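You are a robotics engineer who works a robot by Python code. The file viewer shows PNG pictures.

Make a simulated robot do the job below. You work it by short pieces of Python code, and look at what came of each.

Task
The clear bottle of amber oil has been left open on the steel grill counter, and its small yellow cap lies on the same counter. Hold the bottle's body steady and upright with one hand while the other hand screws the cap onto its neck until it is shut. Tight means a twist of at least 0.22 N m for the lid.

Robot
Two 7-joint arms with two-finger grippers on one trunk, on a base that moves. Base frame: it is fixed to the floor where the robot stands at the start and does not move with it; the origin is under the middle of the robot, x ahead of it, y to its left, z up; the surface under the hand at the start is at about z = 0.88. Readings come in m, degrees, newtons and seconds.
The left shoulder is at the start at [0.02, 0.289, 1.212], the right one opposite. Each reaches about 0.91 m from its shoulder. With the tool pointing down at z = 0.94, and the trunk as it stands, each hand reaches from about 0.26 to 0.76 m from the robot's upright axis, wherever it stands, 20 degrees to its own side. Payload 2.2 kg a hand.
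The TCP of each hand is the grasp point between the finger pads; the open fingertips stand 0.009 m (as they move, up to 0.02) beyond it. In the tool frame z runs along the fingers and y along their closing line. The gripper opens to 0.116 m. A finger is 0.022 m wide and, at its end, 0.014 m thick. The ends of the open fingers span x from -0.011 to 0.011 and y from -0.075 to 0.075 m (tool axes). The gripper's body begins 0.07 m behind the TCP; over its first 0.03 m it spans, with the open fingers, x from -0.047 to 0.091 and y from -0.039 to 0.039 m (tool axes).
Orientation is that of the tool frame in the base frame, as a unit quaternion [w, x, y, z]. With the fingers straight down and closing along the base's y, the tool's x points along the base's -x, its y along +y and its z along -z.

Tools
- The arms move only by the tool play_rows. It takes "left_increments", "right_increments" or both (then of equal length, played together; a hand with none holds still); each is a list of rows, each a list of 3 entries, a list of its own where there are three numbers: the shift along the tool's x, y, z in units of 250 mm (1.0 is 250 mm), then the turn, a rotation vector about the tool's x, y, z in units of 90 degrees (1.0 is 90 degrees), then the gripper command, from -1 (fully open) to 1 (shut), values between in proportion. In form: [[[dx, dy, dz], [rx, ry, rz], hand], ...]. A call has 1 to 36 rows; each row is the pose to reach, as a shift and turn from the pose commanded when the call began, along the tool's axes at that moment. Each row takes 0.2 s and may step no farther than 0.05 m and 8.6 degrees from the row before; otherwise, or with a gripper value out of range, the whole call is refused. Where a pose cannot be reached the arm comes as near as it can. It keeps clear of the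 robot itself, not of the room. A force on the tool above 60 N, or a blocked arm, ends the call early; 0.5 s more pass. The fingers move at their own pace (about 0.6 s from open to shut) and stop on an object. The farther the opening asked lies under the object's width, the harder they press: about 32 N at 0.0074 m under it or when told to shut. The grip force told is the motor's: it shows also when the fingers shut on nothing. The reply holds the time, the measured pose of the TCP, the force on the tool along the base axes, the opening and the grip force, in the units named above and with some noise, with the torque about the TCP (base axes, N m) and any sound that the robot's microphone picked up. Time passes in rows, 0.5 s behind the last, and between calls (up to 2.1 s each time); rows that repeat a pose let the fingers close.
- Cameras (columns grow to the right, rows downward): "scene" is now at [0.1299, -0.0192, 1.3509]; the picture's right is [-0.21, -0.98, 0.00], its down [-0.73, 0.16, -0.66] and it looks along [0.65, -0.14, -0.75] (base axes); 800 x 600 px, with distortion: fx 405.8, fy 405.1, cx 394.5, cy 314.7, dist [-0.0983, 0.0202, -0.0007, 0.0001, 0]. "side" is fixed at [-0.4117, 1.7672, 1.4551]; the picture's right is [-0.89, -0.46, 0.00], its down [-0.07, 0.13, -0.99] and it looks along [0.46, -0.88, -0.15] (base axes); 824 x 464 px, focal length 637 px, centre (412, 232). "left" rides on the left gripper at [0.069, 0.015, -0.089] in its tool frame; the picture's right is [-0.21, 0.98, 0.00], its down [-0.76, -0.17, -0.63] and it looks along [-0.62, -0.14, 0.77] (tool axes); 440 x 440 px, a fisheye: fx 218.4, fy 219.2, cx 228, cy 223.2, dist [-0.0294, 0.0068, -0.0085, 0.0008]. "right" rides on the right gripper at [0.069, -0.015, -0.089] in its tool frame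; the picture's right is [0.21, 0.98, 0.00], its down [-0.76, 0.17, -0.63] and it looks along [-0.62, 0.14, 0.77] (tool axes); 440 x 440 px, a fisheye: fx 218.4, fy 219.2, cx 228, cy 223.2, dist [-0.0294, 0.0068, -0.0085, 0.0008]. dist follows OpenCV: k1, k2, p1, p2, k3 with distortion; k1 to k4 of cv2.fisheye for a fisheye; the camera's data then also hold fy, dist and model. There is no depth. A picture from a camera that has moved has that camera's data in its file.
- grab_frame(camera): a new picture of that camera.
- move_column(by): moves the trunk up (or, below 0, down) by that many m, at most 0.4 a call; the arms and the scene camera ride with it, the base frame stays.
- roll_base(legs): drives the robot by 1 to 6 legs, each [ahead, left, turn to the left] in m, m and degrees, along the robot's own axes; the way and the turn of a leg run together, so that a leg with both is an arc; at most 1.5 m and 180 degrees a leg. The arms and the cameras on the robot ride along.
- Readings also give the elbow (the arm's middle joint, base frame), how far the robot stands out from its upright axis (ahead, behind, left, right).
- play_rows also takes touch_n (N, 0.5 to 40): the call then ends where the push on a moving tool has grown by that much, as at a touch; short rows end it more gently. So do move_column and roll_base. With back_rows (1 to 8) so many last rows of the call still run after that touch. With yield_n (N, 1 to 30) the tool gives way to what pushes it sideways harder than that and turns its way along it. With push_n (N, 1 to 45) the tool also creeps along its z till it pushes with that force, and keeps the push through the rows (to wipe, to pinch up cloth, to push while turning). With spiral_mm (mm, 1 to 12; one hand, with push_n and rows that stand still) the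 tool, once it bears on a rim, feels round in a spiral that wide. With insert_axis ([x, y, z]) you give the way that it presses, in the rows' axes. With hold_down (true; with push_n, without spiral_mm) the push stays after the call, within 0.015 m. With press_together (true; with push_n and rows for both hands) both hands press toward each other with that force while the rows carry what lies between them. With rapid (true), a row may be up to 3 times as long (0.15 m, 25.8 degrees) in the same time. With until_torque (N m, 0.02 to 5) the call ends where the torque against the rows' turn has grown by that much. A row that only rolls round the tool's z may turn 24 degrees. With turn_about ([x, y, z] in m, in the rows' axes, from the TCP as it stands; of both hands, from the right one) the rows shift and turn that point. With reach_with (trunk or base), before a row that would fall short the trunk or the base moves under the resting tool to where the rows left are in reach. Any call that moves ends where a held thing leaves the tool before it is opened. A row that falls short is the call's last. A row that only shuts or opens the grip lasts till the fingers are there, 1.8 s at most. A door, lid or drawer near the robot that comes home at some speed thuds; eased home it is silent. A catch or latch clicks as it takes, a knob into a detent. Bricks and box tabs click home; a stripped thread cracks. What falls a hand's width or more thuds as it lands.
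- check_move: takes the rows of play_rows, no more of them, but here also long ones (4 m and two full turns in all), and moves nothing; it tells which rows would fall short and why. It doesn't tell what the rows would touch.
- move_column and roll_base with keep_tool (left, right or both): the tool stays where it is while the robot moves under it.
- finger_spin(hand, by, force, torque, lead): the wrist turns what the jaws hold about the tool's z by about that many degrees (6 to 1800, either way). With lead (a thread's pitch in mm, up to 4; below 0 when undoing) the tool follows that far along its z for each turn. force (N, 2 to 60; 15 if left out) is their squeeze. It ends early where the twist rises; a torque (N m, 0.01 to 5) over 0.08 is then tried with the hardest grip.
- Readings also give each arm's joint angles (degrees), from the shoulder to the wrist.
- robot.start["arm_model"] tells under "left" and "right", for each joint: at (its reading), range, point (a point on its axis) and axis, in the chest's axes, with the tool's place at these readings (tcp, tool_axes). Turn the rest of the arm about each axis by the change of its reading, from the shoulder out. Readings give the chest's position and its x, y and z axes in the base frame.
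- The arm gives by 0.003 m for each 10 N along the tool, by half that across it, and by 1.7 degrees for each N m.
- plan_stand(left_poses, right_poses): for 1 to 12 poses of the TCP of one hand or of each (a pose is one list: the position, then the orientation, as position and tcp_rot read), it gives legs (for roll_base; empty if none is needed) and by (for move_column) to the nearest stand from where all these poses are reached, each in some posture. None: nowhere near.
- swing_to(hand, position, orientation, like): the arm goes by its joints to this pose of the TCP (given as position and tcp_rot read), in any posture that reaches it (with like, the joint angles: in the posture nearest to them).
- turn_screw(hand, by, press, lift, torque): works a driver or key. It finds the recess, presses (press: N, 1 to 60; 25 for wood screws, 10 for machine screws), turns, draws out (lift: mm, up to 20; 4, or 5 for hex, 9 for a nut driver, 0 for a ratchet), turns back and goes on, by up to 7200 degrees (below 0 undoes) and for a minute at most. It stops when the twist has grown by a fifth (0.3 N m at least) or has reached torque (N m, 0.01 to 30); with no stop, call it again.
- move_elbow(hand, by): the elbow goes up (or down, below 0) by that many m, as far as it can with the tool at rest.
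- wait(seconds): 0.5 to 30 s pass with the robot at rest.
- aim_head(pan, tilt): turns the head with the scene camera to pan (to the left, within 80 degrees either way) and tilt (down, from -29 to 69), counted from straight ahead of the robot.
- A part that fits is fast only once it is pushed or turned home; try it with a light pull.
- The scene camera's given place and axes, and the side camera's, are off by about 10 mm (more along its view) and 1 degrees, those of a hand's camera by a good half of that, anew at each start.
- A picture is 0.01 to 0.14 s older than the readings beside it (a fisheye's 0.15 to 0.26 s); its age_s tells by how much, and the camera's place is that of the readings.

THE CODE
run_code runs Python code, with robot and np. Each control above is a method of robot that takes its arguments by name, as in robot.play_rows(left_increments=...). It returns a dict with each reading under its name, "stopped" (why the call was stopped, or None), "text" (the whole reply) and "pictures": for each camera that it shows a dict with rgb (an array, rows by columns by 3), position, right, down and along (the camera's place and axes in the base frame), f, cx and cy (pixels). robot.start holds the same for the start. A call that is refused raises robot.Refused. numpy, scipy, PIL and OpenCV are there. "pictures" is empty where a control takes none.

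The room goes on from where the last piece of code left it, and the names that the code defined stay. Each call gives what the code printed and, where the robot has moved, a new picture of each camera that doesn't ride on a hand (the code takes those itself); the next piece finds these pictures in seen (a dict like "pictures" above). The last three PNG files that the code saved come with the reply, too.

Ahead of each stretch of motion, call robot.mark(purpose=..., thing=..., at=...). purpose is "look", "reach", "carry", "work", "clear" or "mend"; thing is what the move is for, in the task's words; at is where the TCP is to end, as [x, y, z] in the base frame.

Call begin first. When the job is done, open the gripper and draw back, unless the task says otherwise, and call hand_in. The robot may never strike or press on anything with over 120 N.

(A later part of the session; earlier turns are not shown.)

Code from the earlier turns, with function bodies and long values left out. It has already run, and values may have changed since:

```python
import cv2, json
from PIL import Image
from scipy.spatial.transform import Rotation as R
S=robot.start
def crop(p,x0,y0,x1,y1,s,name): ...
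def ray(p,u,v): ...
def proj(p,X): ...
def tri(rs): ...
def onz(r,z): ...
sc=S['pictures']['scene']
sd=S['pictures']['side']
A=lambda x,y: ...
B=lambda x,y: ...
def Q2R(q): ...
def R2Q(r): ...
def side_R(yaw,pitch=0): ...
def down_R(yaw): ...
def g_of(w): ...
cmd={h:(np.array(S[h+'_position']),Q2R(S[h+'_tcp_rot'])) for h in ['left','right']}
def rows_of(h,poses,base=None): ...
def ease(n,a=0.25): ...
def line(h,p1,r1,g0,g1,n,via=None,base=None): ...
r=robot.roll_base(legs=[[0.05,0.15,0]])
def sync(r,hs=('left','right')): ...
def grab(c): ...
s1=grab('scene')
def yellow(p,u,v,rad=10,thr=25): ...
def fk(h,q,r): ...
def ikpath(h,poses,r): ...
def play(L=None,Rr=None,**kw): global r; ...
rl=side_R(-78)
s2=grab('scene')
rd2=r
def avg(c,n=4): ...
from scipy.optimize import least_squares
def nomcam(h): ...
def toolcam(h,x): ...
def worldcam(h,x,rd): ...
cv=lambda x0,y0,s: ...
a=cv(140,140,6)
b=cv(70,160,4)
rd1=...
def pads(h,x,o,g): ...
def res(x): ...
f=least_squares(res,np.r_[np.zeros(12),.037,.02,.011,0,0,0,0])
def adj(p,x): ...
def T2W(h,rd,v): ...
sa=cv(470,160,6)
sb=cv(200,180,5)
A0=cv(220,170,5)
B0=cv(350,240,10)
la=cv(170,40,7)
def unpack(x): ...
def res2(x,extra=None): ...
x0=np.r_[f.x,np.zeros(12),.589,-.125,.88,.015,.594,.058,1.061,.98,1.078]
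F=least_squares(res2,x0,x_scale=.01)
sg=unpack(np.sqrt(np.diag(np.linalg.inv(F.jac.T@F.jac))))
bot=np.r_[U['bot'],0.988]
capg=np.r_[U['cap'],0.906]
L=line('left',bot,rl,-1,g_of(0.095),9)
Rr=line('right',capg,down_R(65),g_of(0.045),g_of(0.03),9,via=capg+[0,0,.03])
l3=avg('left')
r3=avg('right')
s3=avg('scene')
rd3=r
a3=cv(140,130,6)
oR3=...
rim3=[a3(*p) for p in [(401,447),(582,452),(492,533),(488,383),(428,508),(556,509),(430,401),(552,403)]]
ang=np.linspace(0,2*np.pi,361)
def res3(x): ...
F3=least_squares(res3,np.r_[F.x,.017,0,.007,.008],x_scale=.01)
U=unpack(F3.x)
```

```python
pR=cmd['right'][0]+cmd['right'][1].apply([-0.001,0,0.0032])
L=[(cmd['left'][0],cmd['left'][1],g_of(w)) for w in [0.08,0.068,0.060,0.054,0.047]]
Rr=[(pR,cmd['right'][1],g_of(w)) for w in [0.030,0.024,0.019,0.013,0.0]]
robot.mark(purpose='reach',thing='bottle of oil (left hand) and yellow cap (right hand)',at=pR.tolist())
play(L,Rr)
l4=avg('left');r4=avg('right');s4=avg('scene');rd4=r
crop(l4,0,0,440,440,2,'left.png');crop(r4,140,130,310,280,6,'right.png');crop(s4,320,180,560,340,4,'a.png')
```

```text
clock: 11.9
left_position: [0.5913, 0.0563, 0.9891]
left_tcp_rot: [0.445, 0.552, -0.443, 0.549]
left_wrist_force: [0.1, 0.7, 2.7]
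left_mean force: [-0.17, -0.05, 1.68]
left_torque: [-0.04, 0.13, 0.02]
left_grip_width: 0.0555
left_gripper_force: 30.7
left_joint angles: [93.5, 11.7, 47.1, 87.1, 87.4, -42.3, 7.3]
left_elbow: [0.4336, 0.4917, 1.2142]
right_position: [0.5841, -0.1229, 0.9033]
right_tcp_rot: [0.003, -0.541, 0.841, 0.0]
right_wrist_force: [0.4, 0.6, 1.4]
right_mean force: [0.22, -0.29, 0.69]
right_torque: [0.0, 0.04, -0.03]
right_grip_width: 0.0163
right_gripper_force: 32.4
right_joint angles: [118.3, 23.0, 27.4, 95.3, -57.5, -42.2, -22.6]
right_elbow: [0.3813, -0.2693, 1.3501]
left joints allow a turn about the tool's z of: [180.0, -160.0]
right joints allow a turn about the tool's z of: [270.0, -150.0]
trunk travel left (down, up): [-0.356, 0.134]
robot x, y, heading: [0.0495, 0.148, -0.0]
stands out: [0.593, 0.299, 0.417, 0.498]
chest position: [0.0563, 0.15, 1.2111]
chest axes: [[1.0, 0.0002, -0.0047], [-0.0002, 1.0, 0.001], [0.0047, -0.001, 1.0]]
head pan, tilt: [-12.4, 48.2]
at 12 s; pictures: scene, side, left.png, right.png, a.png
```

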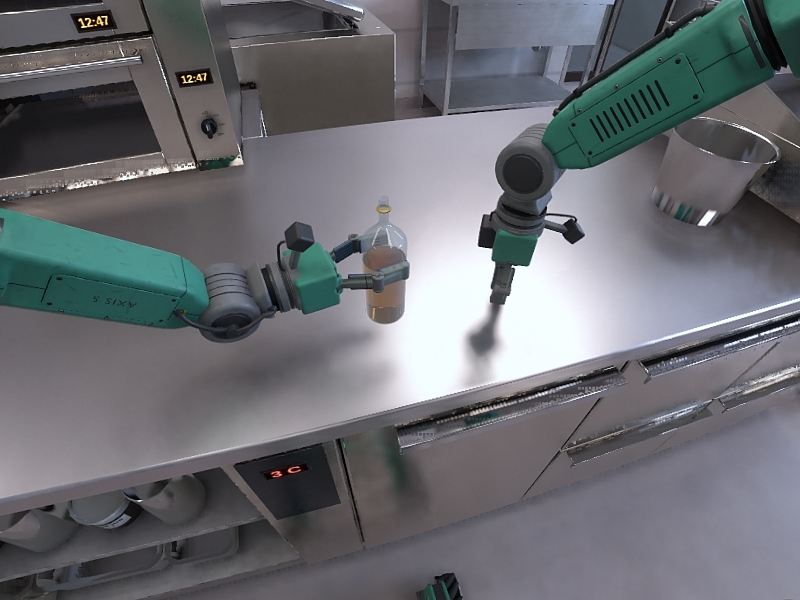

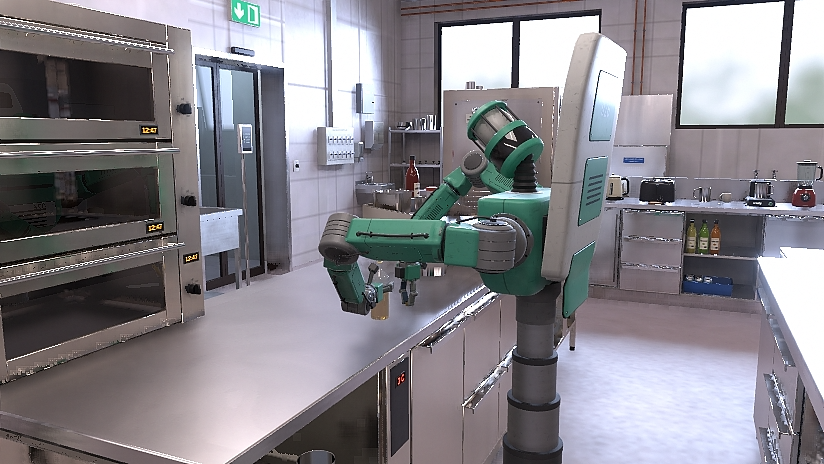

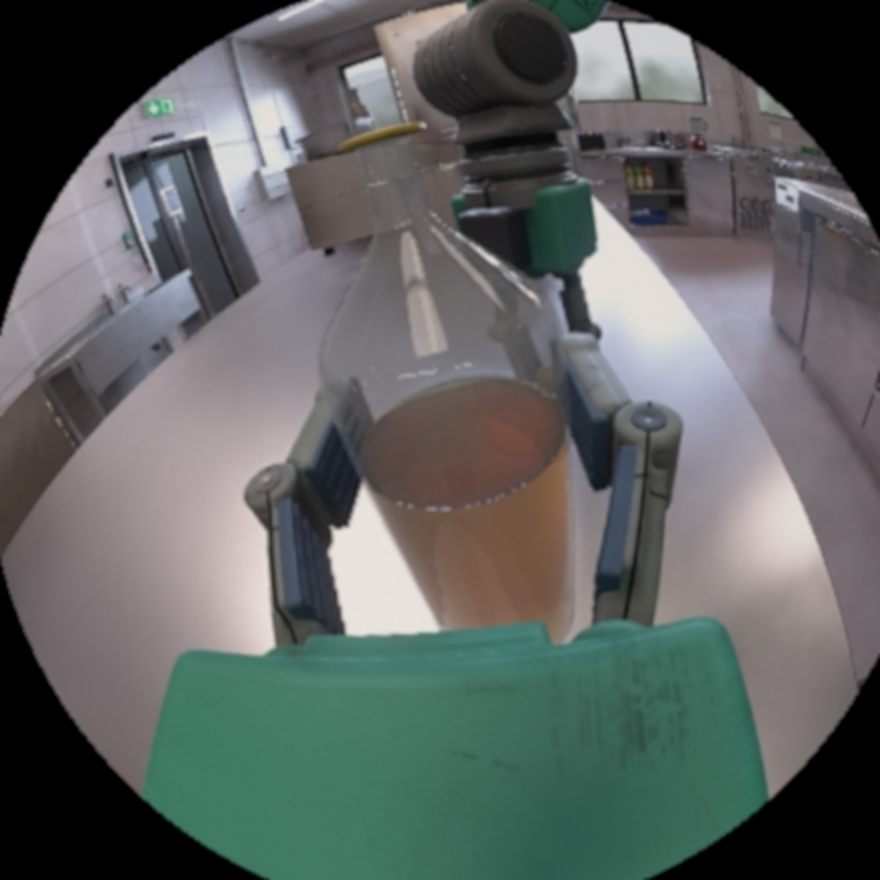

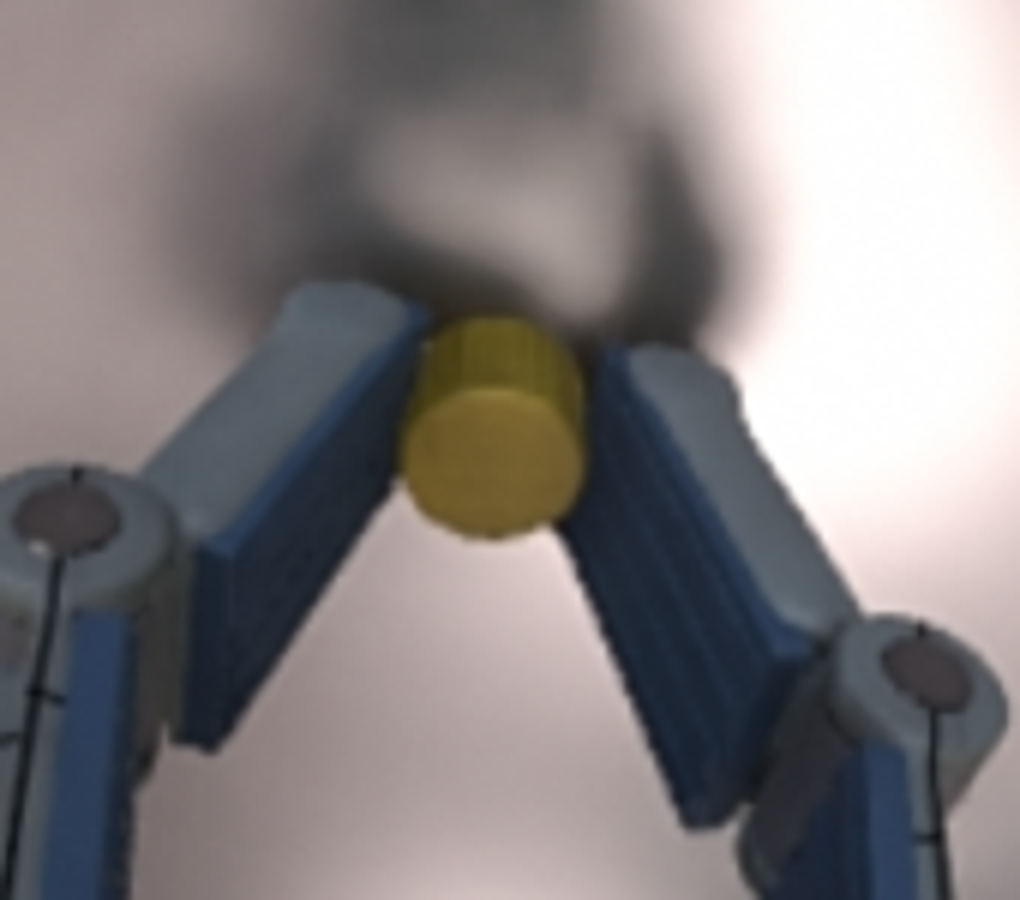

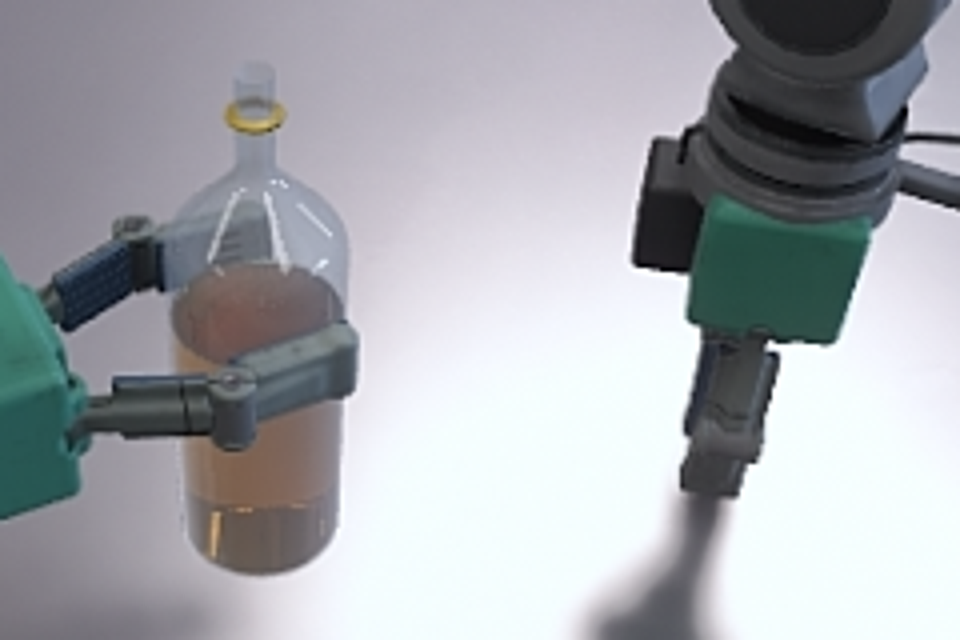

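```python
ring4,er=tri([ray(worldcam('left',U['xL'],rd4),383.5/2-.5,137/2-.5),ray(adj(s4,U['xS']),*cv(320,180,4)(255.5,116))]);print(ring4,er)
sync(r,['right'])
def bez(h,c1,c2,p1,r1,g0,g1,n,rs=lambda s:s):
    p0,r0=cmd[h];t=np.linspace(0,1,400)[:,None];P=(1-t)**3*p0+3*t*(1-t)**2*np.array(c1)+3*t*t*(1-t)*np.array(c2)+t**3*np.array(p1)
    d=np.r_[0,np.cumsum(np.linalg.norm(np.diff(P,axis=0),axis=1))];d/=d[-1];rv=(r0.inv()*r1).as_rotvec()
    return [(np.array([np.interp(s,d,P[:,i]) for i in range(3)]),r0*R.from_rotvec(rv*rs(s)),g0+(g1-g0)*s) for s in ease(n,.2)]
tgt=np.r_[ring4[:2],1.111];p0=cmd['right'][0]
Rr=bez('right',p0+[0,0,.20],tgt+[0,-.06,.09],tgt,down_R(190),1,1,20)
for (p,_,_),o in zip(Rr,ikpath('right',Rr,r)):print(p,o[0].round(0))
ck=robot.check_move(right_increments=rows_of('right',Rr))['text'];print(ck)
if ck.startswith('every row'):
    robot.mark(purpose='carry',thing='yellow cap',at=tgt.tolist())
    play(None,Rr)
    l5=avg('left');r5=avg('right');s5=avg('scene');rd5=r
    crop(l5,130,0,250,110,8,'left.png');crop(r5,140,130,310,280,6,'right.png');crop(s5,340,150,430,240,10,'a.png')
```

```text
[0.5897 0.0566 1.063 ] [4.610679016273726e-05, 4.61067901626308e-05]
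[ 0.5841 -0.1229  0.9061] [118.  23.  28.  95. -57. -43. -24.]
[ 0.5841 -0.1228  0.9146] [119.  24.  29.  95. -57. -44. -27.]
[ 0.5841 -0.1222  0.9287] [120.  25.  30.  96. -58. -46. -32.]
[ 0.5842 -0.1208  0.9484] [121.  26.  32.  96. -58. -49. -38.]
[ 0.5843 -0.118   0.9708] [123.  27.  34.  97. -58. -52. -46.]
[ 0.5845 -0.1141  0.993 ] [124.  28.  36.  97. -58. -55. -53.]
[ 0.5847 -0.1087  1.015 ] [126.  29.  38.  96. -58. -58. -60.]
[ 0.585  -0.102   1.0365] [127.  29.  40.  96. -57. -61. -68.]
[ 0.5854 -0.0937  1.0575] [128.  29.  43.  95. -57. -64. -75.]
[ 0.5858 -0.0836  1.0777] [128.  29.  45.  94. -56. -67. -82.]
[ 0.5863 -0.0716  1.0968] [128.  28.  48.  93. -56. -70. -89.]
[ 0.5868 -0.0573  1.1142] [128.  27.  51.  92. -55. -73. -96.]
[ 0.5874 -0.0404  1.1292] [ 128.   25.   53.   90.  -55.  -75. -102.]
[ 0.5881 -0.0207  1.1401] [ 128.   23.   56.   88.  -54.  -77. -109.]
[0.5888 0.0013 1.1446] [ 127.   21.   58.   86.  -54.  -78. -115.]
[0.5893 0.0233 1.1404] [ 125.   19.   60.   85.  -55.  -78. -121.]
[0.5896 0.04   1.1301] [ 123.   17.   61.   84.  -56.  -77. -126.]
[0.5897 0.0499 1.12  ] [ 122.   16.   61.   84.  -57.  -77. -130.]
[0.5897 0.055  1.1133] [ 121.   15.   62.   84.  -57.  -77. -132.]
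[0.5897 0.0566 1.111 ] [ 121.   15.   62.   84.  -58.  -76. -133.]
every row is in reach
clock: 16.2
left_position: [0.5912, 0.0565, 0.9891]
left_tcp_rot: [0.445, 0.551, -0.442, 0.55]
left_wrist_force: [0.1, 0.0, 2.9]
left_torque: [-0.05, 0.17, 0.03]
left_grip_width: 0.0555
left_gripper_force: 30.6
left_joint angles: [93.3, 11.7, 47.1, 86.9, 87.5, -42.4, 7.2]
left_elbow: [0.4326, 0.493, 1.2105]
right_position: [0.5928, 0.0562, 1.1093]
right_tcp_rot: [0.003, 0.996, 0.086, 0.0]
right_wrist_force: [-0.8, -0.1, 0.6]
right_torque: [-0.03, 0.0, -0.01]
right_grip_width: 0.0163
right_gripper_force: 31.7
right_joint angles: [121.0, 15.1, 61.6, 84.1, -57.8, -76.4, -132.4]
right_elbow: [0.3852, -0.2055, 1.3844]
right joints allow a turn about the tool's z of: [270.0, -40.0]
trunk travel left (down, up): [-0.356, 0.134]
robot x, y, heading: [0.0495, 0.148, -0.0]
stands out: [0.636, 0.299, 0.418, 0.437]
chest position: [0.0562, 0.1497, 1.2116]
chest axes: [[1.0, 0.0002, -0.0046], [-0.0002, 1.0, 0.0004], [0.0046, -0.0004, 1.0]]
head pan, tilt: [-12.4, 48.2]
at 16 s; pictures: scene, side, left.png, right.png, a.png
```

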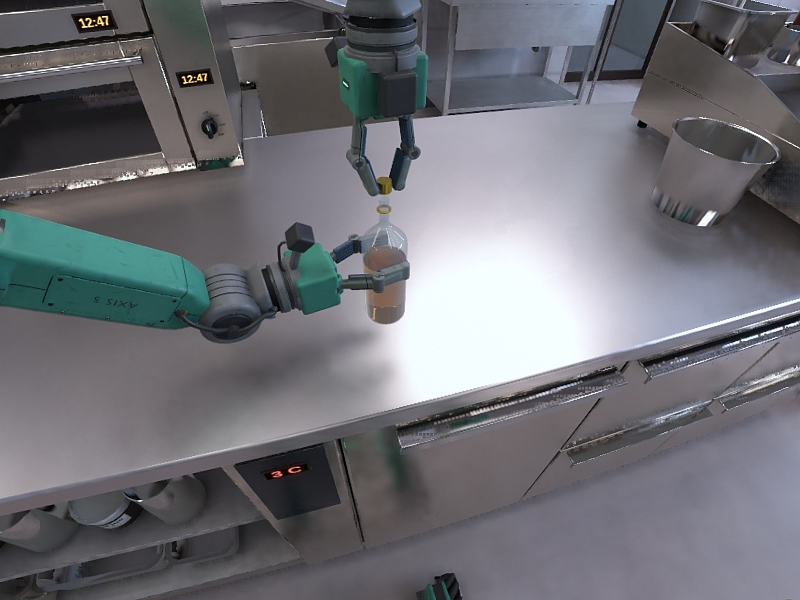

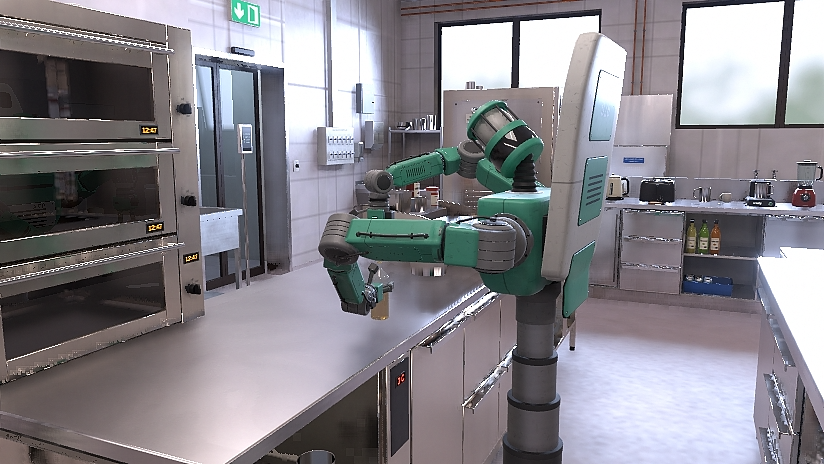

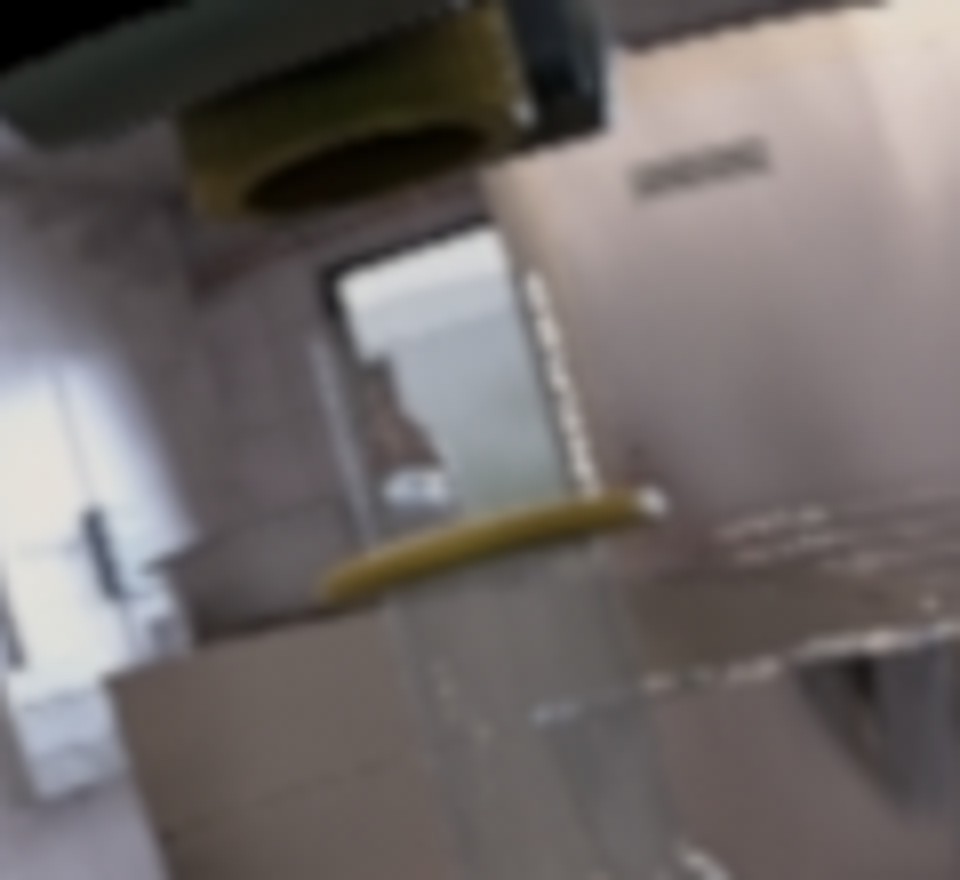

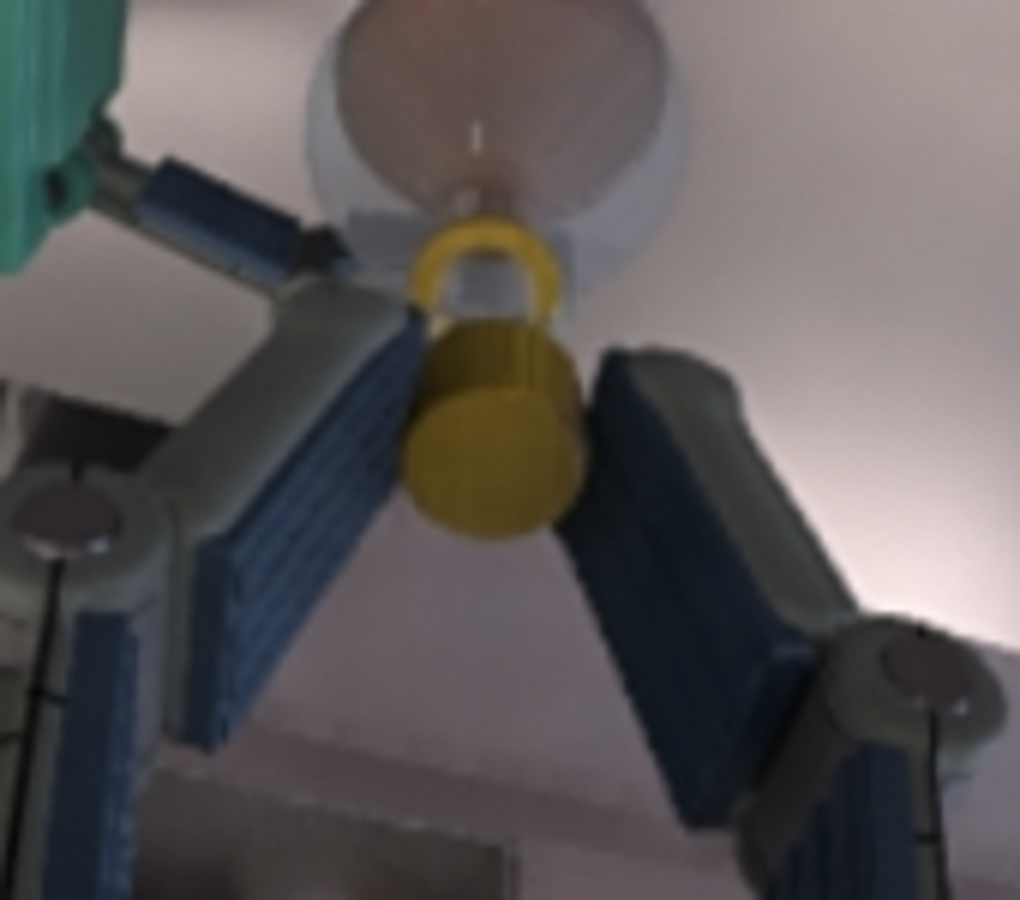

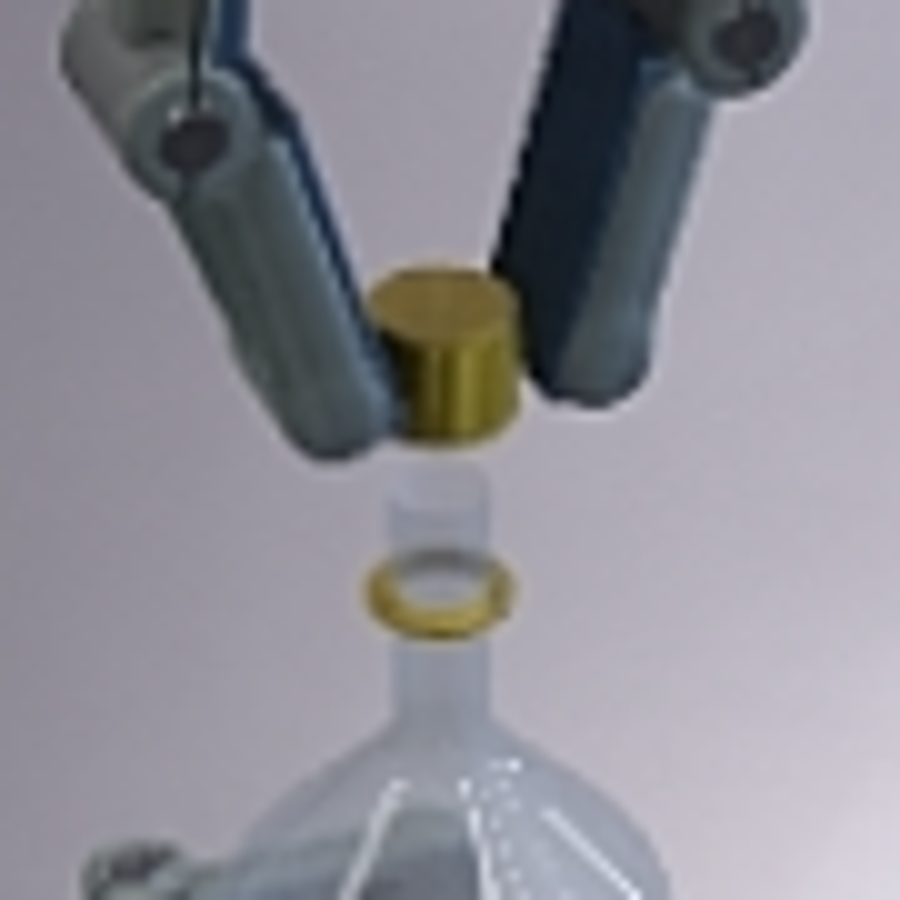

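```python
def rect(cam,img,c,half=0.02,z0=1.045,z1=1.105,s=15000,gam=1.0):
    d=np.r_[c[:2]-cam['position'][:2],0];d/=np.linalg.norm(d);e=np.cross(d,[0,0,1])
    W=int(2*half*s);H=int(round((z1-z0)*s));uu,vv=np.meshgrid((np.arange(W)+.5)/s-half,z1-(np.arange(H)+.5)/s)
    X=np.r_[c[:2],0]+uu.reshape(-1,1)*e+vv.reshape(-1,1)*np.array([0,0,1.]);m=proj(cam,X).reshape(H,W,2).astype(np.float32)
    o=cv2.remap(np.asarray(img,np.float32),m[...,0],m[...,1],cv2.INTER_CUBIC);o=255*(np.clip(o,0,255)/255)**gam
    return o.astype(np.uint8),e
def views(l,s,rd,name='a.png'):
    i1,e1=rect(worldcam('left',U['xL'],rd),l['rgb'],ring4,gam=.7);i2,e2=rect(adj(s,U['xS']),s['rgb'],ring4)
    Image.fromarray(np.hstack([i1,i2])).save(name);return e1,e2
print(views(l5,s5,rd5))
i3,e3=rect(worldcam('right',U['xR'],rd5),r5['rgb'],ring4,z0=1.04,z1=1.12,s=12000,gam=.7);Image.fromarray(i3).save('b.png');print(e3)
```

```text
(array([-0.9318, -0.363 ,  0.    ]), array([-0.1885, -0.9821,  0.    ]))
[-0.3174  0.9483  0.    ]
at 16 s; pictures: a.png, b.png
```

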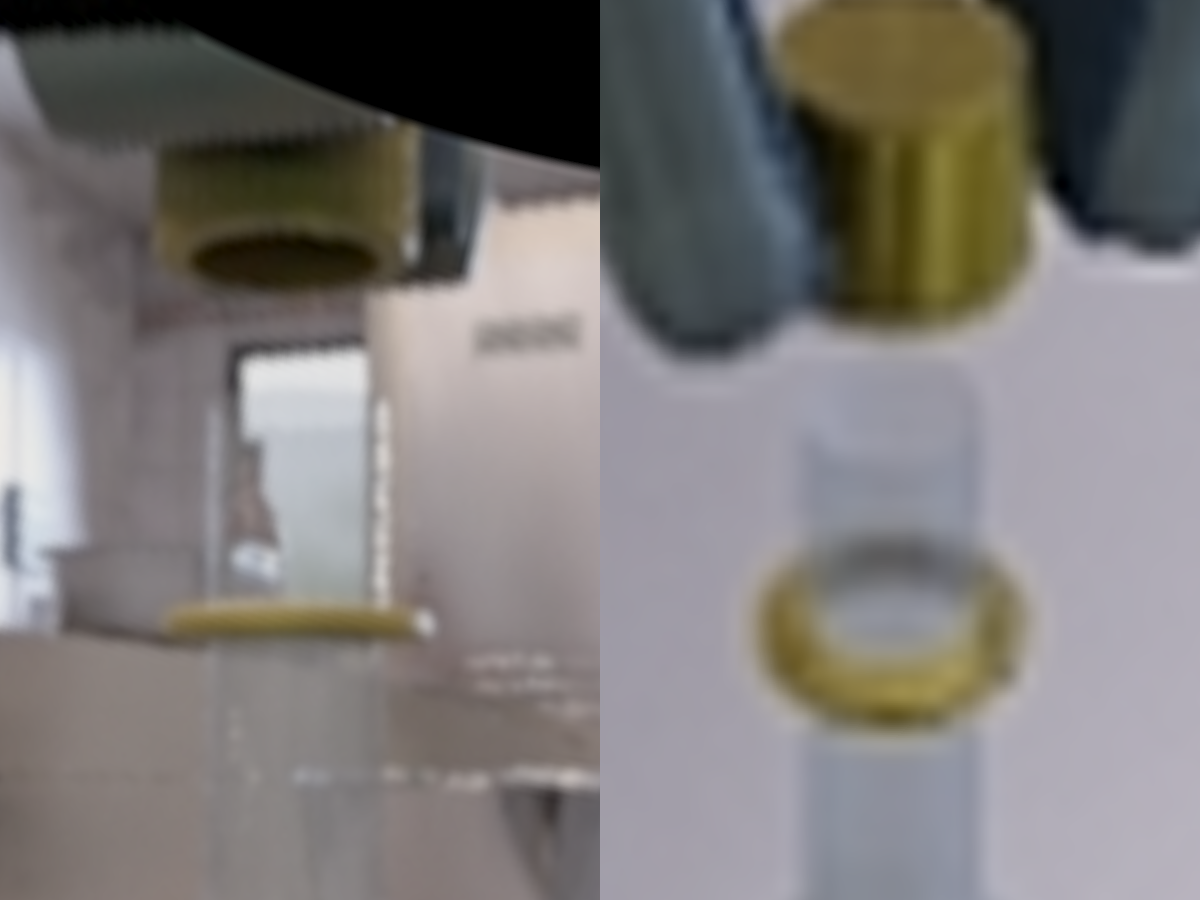

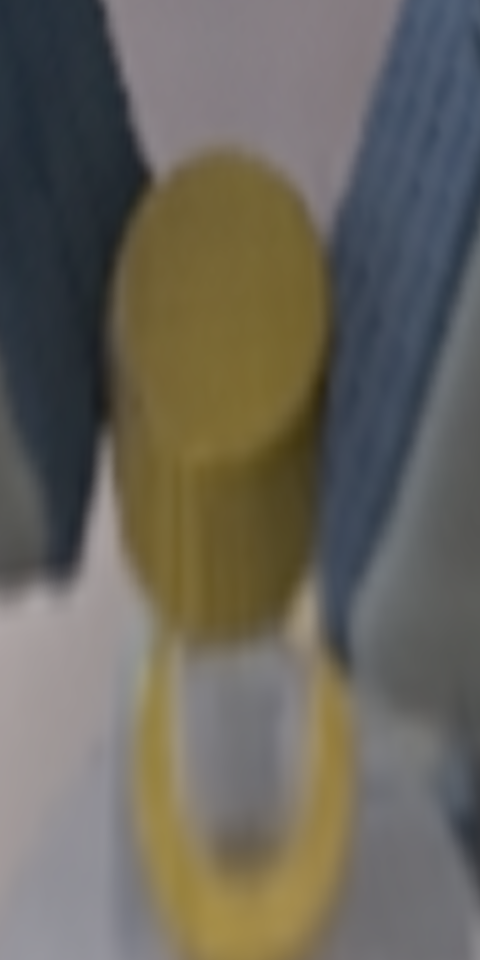

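```python
tgt=cmd['right'][0]+[-0.0015,0.0013,-0.0078]
robot.mark(purpose='carry',thing='yellow cap',at=tgt.tolist())
play(None,line('right',tgt,cmd['right'][1],1,1,3))
l6=avg('left');r6=avg('right');s6=avg('scene');rd6=r
views(l6,s6,rd6)
i3,e3=rect(worldcam('right',U['xR'],rd6),r6['rgb'],ring4,z0=1.04,z1=1.12,s=12000,gam=.7);Image.fromarray(i3).save('b.png')
```

```text
clock: 17.2
left_position: [0.5912, 0.0565, 0.9891]
left_tcp_rot: [0.446, 0.551, -0.443, 0.549]
left_wrist_force: [0.2, -0.9, 2.0]
left_torque: [-0.08, 0.14, 0.05]
left_grip_width: 0.0555
left_gripper_force: 30.5
left_joint angles: [93.4, 11.7, 47.1, 87.0, 87.5, -42.4, 7.2]
left_elbow: [0.4326, 0.493, 1.2105]
right_position: [0.591, 0.0568, 1.1021]
right_tcp_rot: [0.002, 0.996, 0.084, 0.0]
right_wrist_force: [0.3, -0.5, -0.2]
right_torque: [0.04, 0.01, 0.01]
right_grip_width: 0.0163
right_gripper_force: 31.0
right_joint angles: [120.6, 15.0, 61.2, 84.7, -58.1, -75.4, -131.8]
right_elbow: [0.3859, -0.2039, 1.3812]
right joints allow a turn about the tool's z of: [270.0, -40.0]
trunk travel left (down, up): [-0.356, 0.134]
robot x, y, heading: [0.0495, 0.148, -0.0]
stands out: [0.634, 0.299, 0.418, 0.437]
chest position: [0.0563, 0.1497, 1.2116]
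chest axes: [[1.0, 0.0002, -0.0047], [-0.0002, 1.0, 0.0004], [0.0047, -0.0004, 1.0]]
head pan, tilt: [-12.4, 48.2]
at 17 s; pictures: scene, side, a.png, b.png
```

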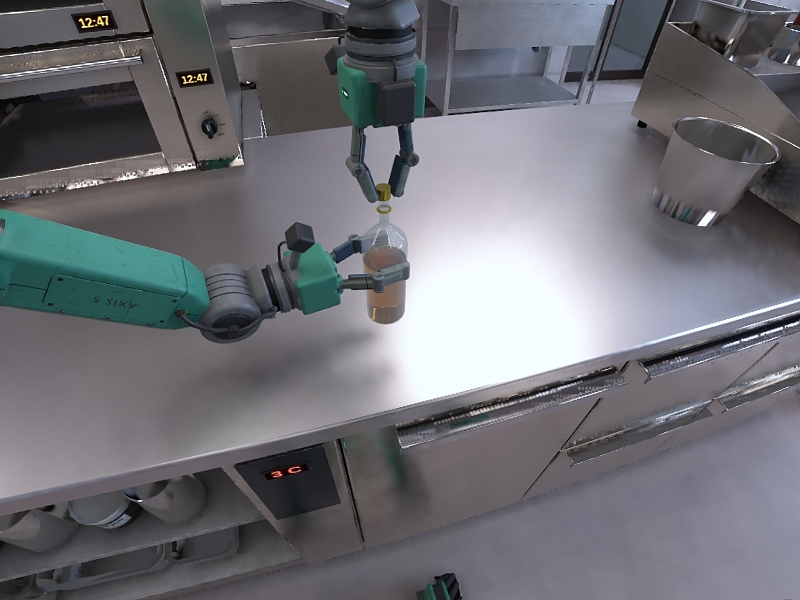

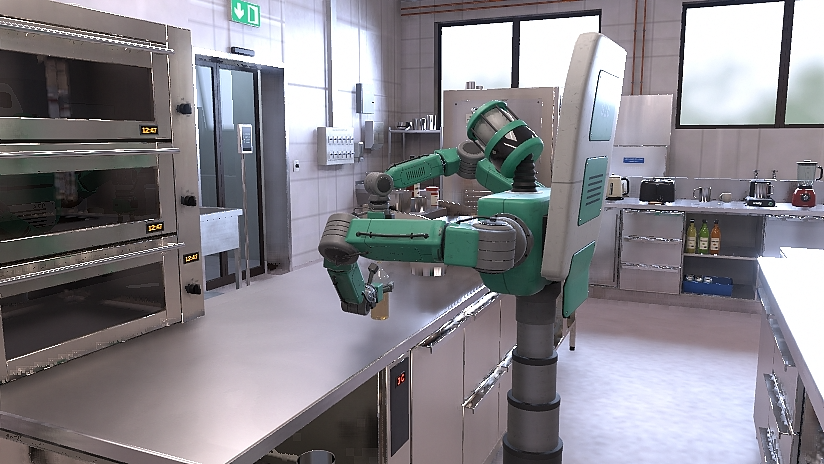

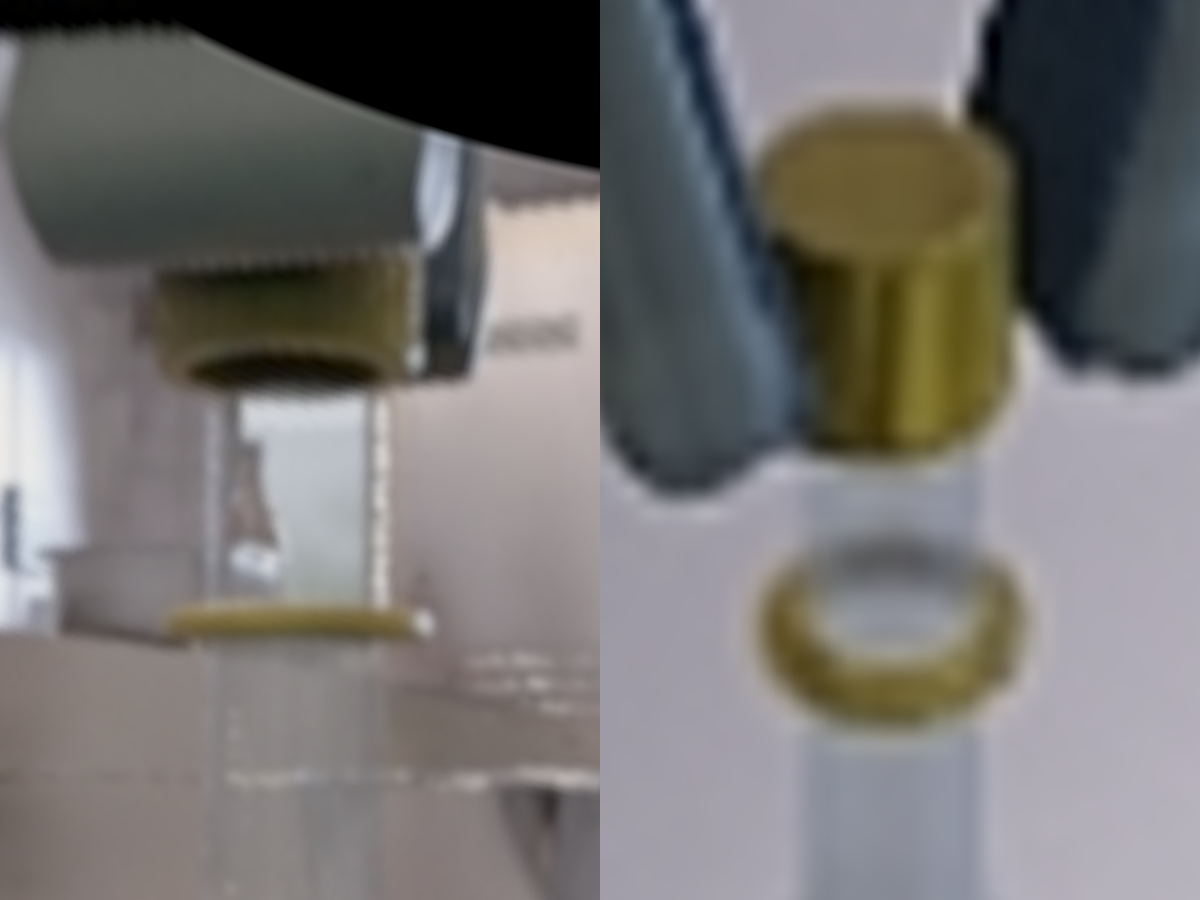

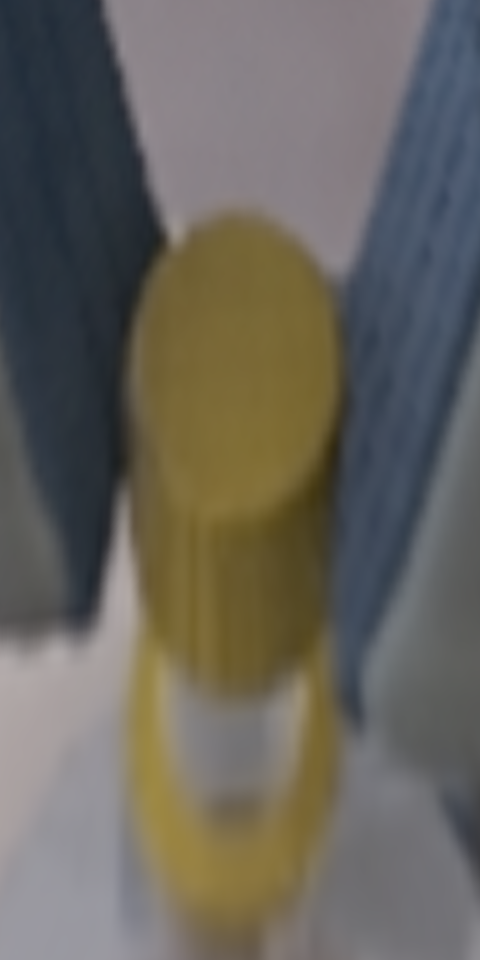

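```python
p0,q0=cmd['right'];off=np.array([-0.001,-0.0002,0])
Rr=[(p0+off+[0,0,-d],q0,1) for d in [0.0007,0.0017,0.003,0.0045,0.006,0.0075,0.009,0.0105,0.012,0.0135,0.015]]
robot.mark(purpose='carry',thing='yellow cap',at=(p0+off+[0,0,-.012]).tolist())
play(None,Rr,touch_n=3)
l7=avg('left');r7=avg('right');s7=avg('scene');rd7=r
views(l7,s7,rd7);crop(r7,140,130,310,280,6,'right.png')
```

```text
clock: 18.7
left_position: [0.5913, 0.0566, 0.9891]
left_tcp_rot: [0.446, 0.551, -0.442, 0.549]
left_wrist_force: [0.0, 0.8, 1.4]
left_torque: [0.0, -0.03, 0.0]
left_grip_width: 0.0555
left_gripper_force: 31.3
left_joint angles: [93.4, 11.7, 47.1, 87.0, 87.5, -42.4, 7.3]
left_elbow: [0.4326, 0.493, 1.2105]
right_position: [0.5897, 0.0573, 1.0998]
right_tcp_rot: [0.002, 0.996, 0.084, 0.0]
right_wrist_force: [0.8, -0.8, -0.6]
right_torque: [0.0, 0.0, 0.0]
right_grip_width: 0.0163
right_gripper_force: 31.7
right_joint angles: [120.6, 15.1, 61.0, 85.0, -58.2, -75.1, -131.6]
right_elbow: [0.3855, -0.2041, 1.3822]
right joints allow a turn about the tool's z of: [260.0, -40.0]
trunk travel left (down, up): [-0.356, 0.134]
robot x, y, heading: [0.0495, 0.148, -0.0]
stands out: [0.634, 0.299, 0.418, 0.437]
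chest position: [0.0565, 0.1498, 1.2116]
chest axes: [[1.0, 0.0002, -0.0049], [-0.0002, 1.0, 0.0003], [0.0049, -0.0003, 1.0]]
head pan, tilt: [-12.4, 48.2]
stopped in row 5 (right hand): the force on the tool changed by as much as was asked; the commanded pose now lies on the row's line, as far along as the tool got
at 19 s; pictures: scene, side, a.png, right.png
```

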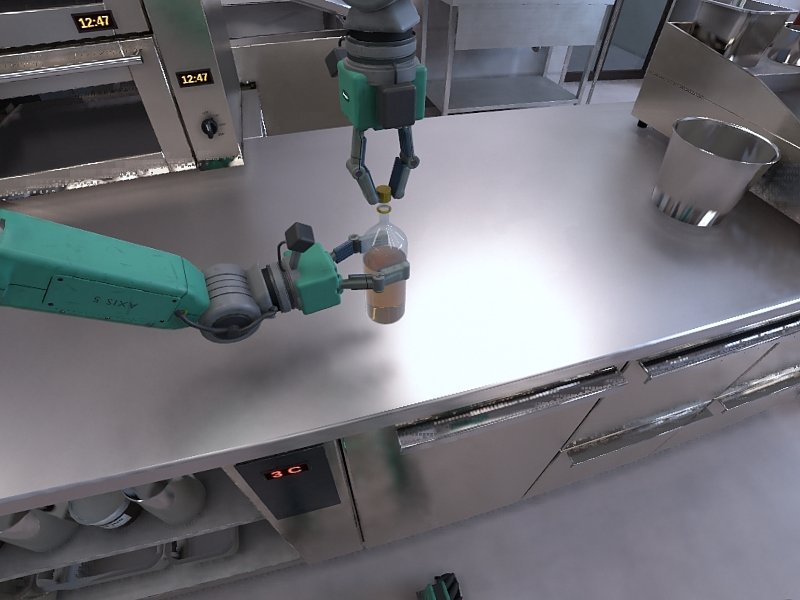

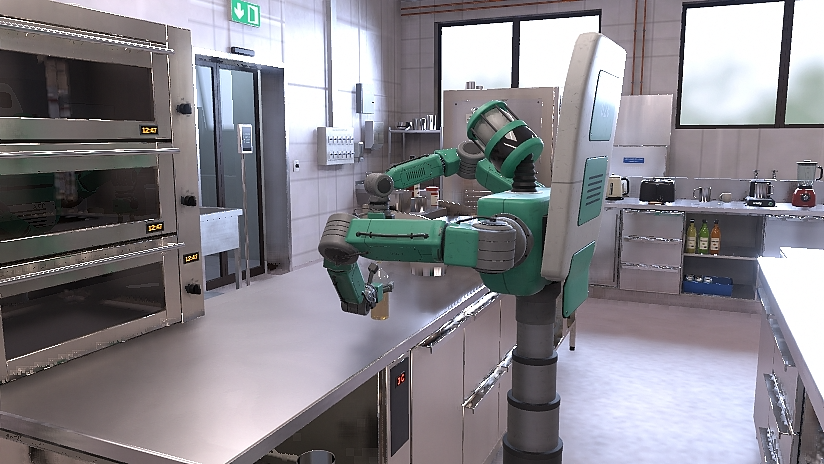

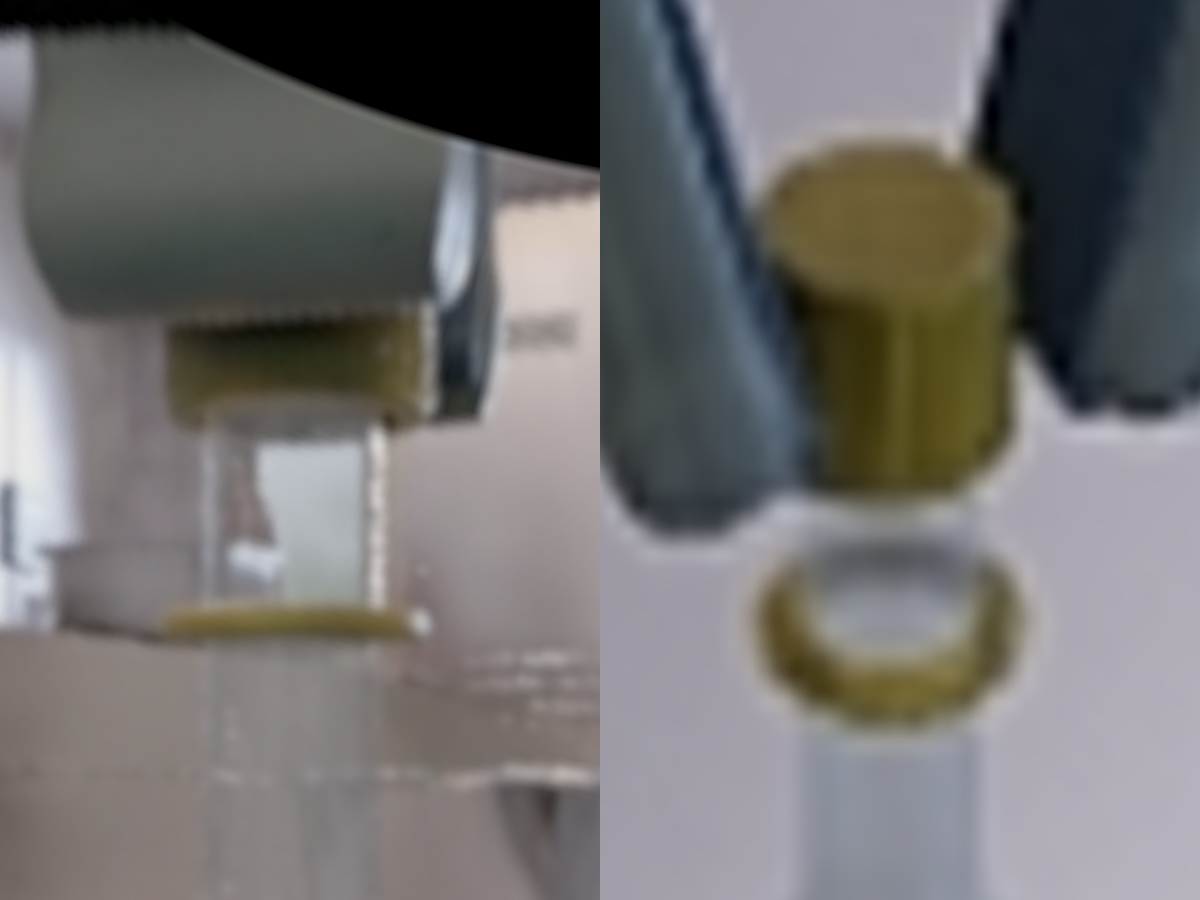

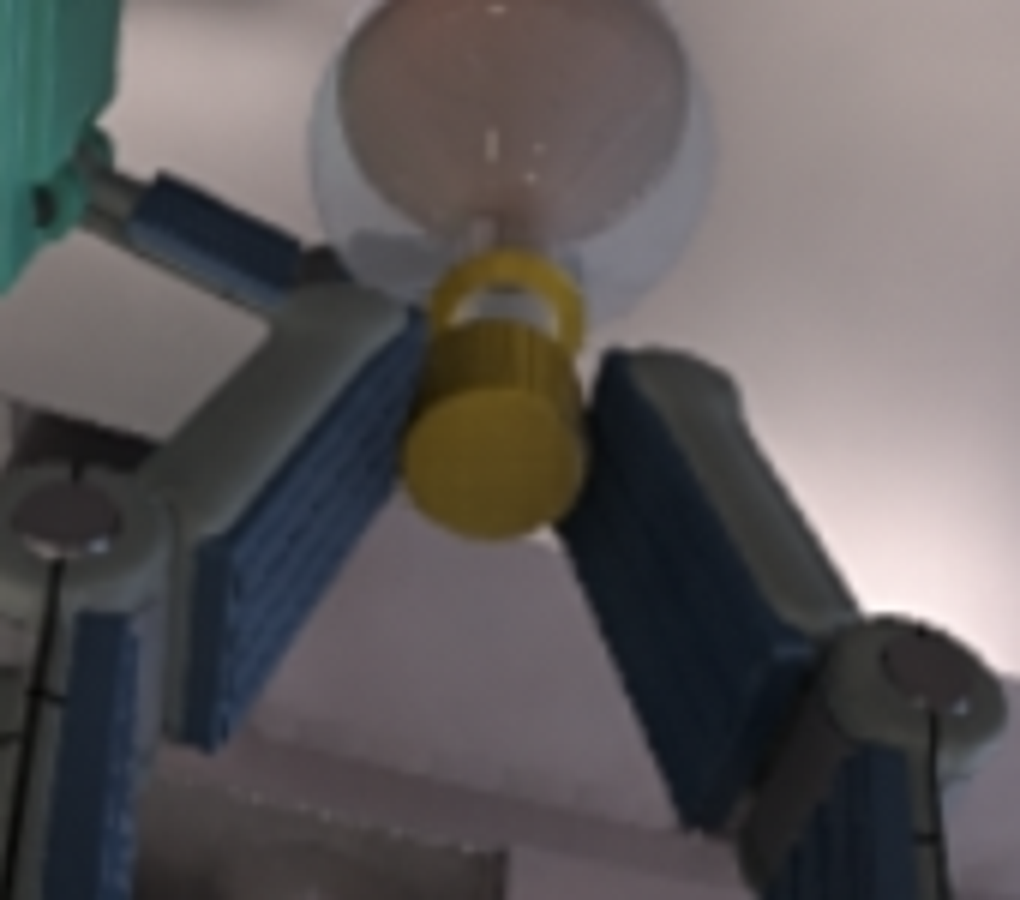

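```python
p0,q0=cmd['right']
robot.mark(purpose='work',thing='yellow cap',at=(p0+[0,0,-.008]).tolist())
play(None,[(p0,q0,1)]*5,push_n=5);sync(r,['right'])
l8=avg('left');r8=avg('right');s8=avg('scene');rd8=r
views(l8,s8,rd8);crop(r8,140,130,310,280,6,'right.png')
```

```text
clock: 20.0
left_position: [0.591, 0.0566, 0.9891]
left_tcp_rot: [0.445, 0.551, -0.443, 0.55]
left_wrist_force: [-1.9, -0.4, 0.5]
left_mean force: [-2.07, 0.67, 0.25]
left_torque: [0.01, -0.14, 0.0]
left_grip_width: 0.0555
left_gripper_force: 30.4
left_joint angles: [93.3, 11.7, 47.1, 87.0, 87.4, -42.4, 7.1]
left_elbow: [0.4326, 0.493, 1.2105]
right_position: [0.5899, 0.0571, 1.0931]
right_tcp_rot: [0.003, 0.996, 0.085, 0.002]
right_wrist_force: [2.6, -1.3, 5.8]
right_mean force: [2.1, -0.64, 1.64]
right_torque: [-0.02, -0.06, 0.04]
right_grip_width: 0.0163
right_gripper_force: 32.0
right_joint angles: [120.2, 15.0, 60.5, 85.5, -58.6, -74.2, -131.3]
right_elbow: [0.388, -0.2044, 1.3812]
right joints allow a turn about the tool's z of: [260.0, -40.0]
trunk travel left (down, up): [-0.356, 0.134]
robot x, y, heading: [0.0496, 0.148, -0.0]
stands out: [0.633, 0.299, 0.418, 0.437]
chest position: [0.0564, 0.1498, 1.2116]
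chest axes: [[1.0, 0.0002, -0.0047], [-0.0002, 1.0, 0.0003], [0.0047, -0.0003, 1.0]]
head pan, tilt: [-12.4, 48.2]
at 20 s; pictures: scene, side, a.png, right.png
```

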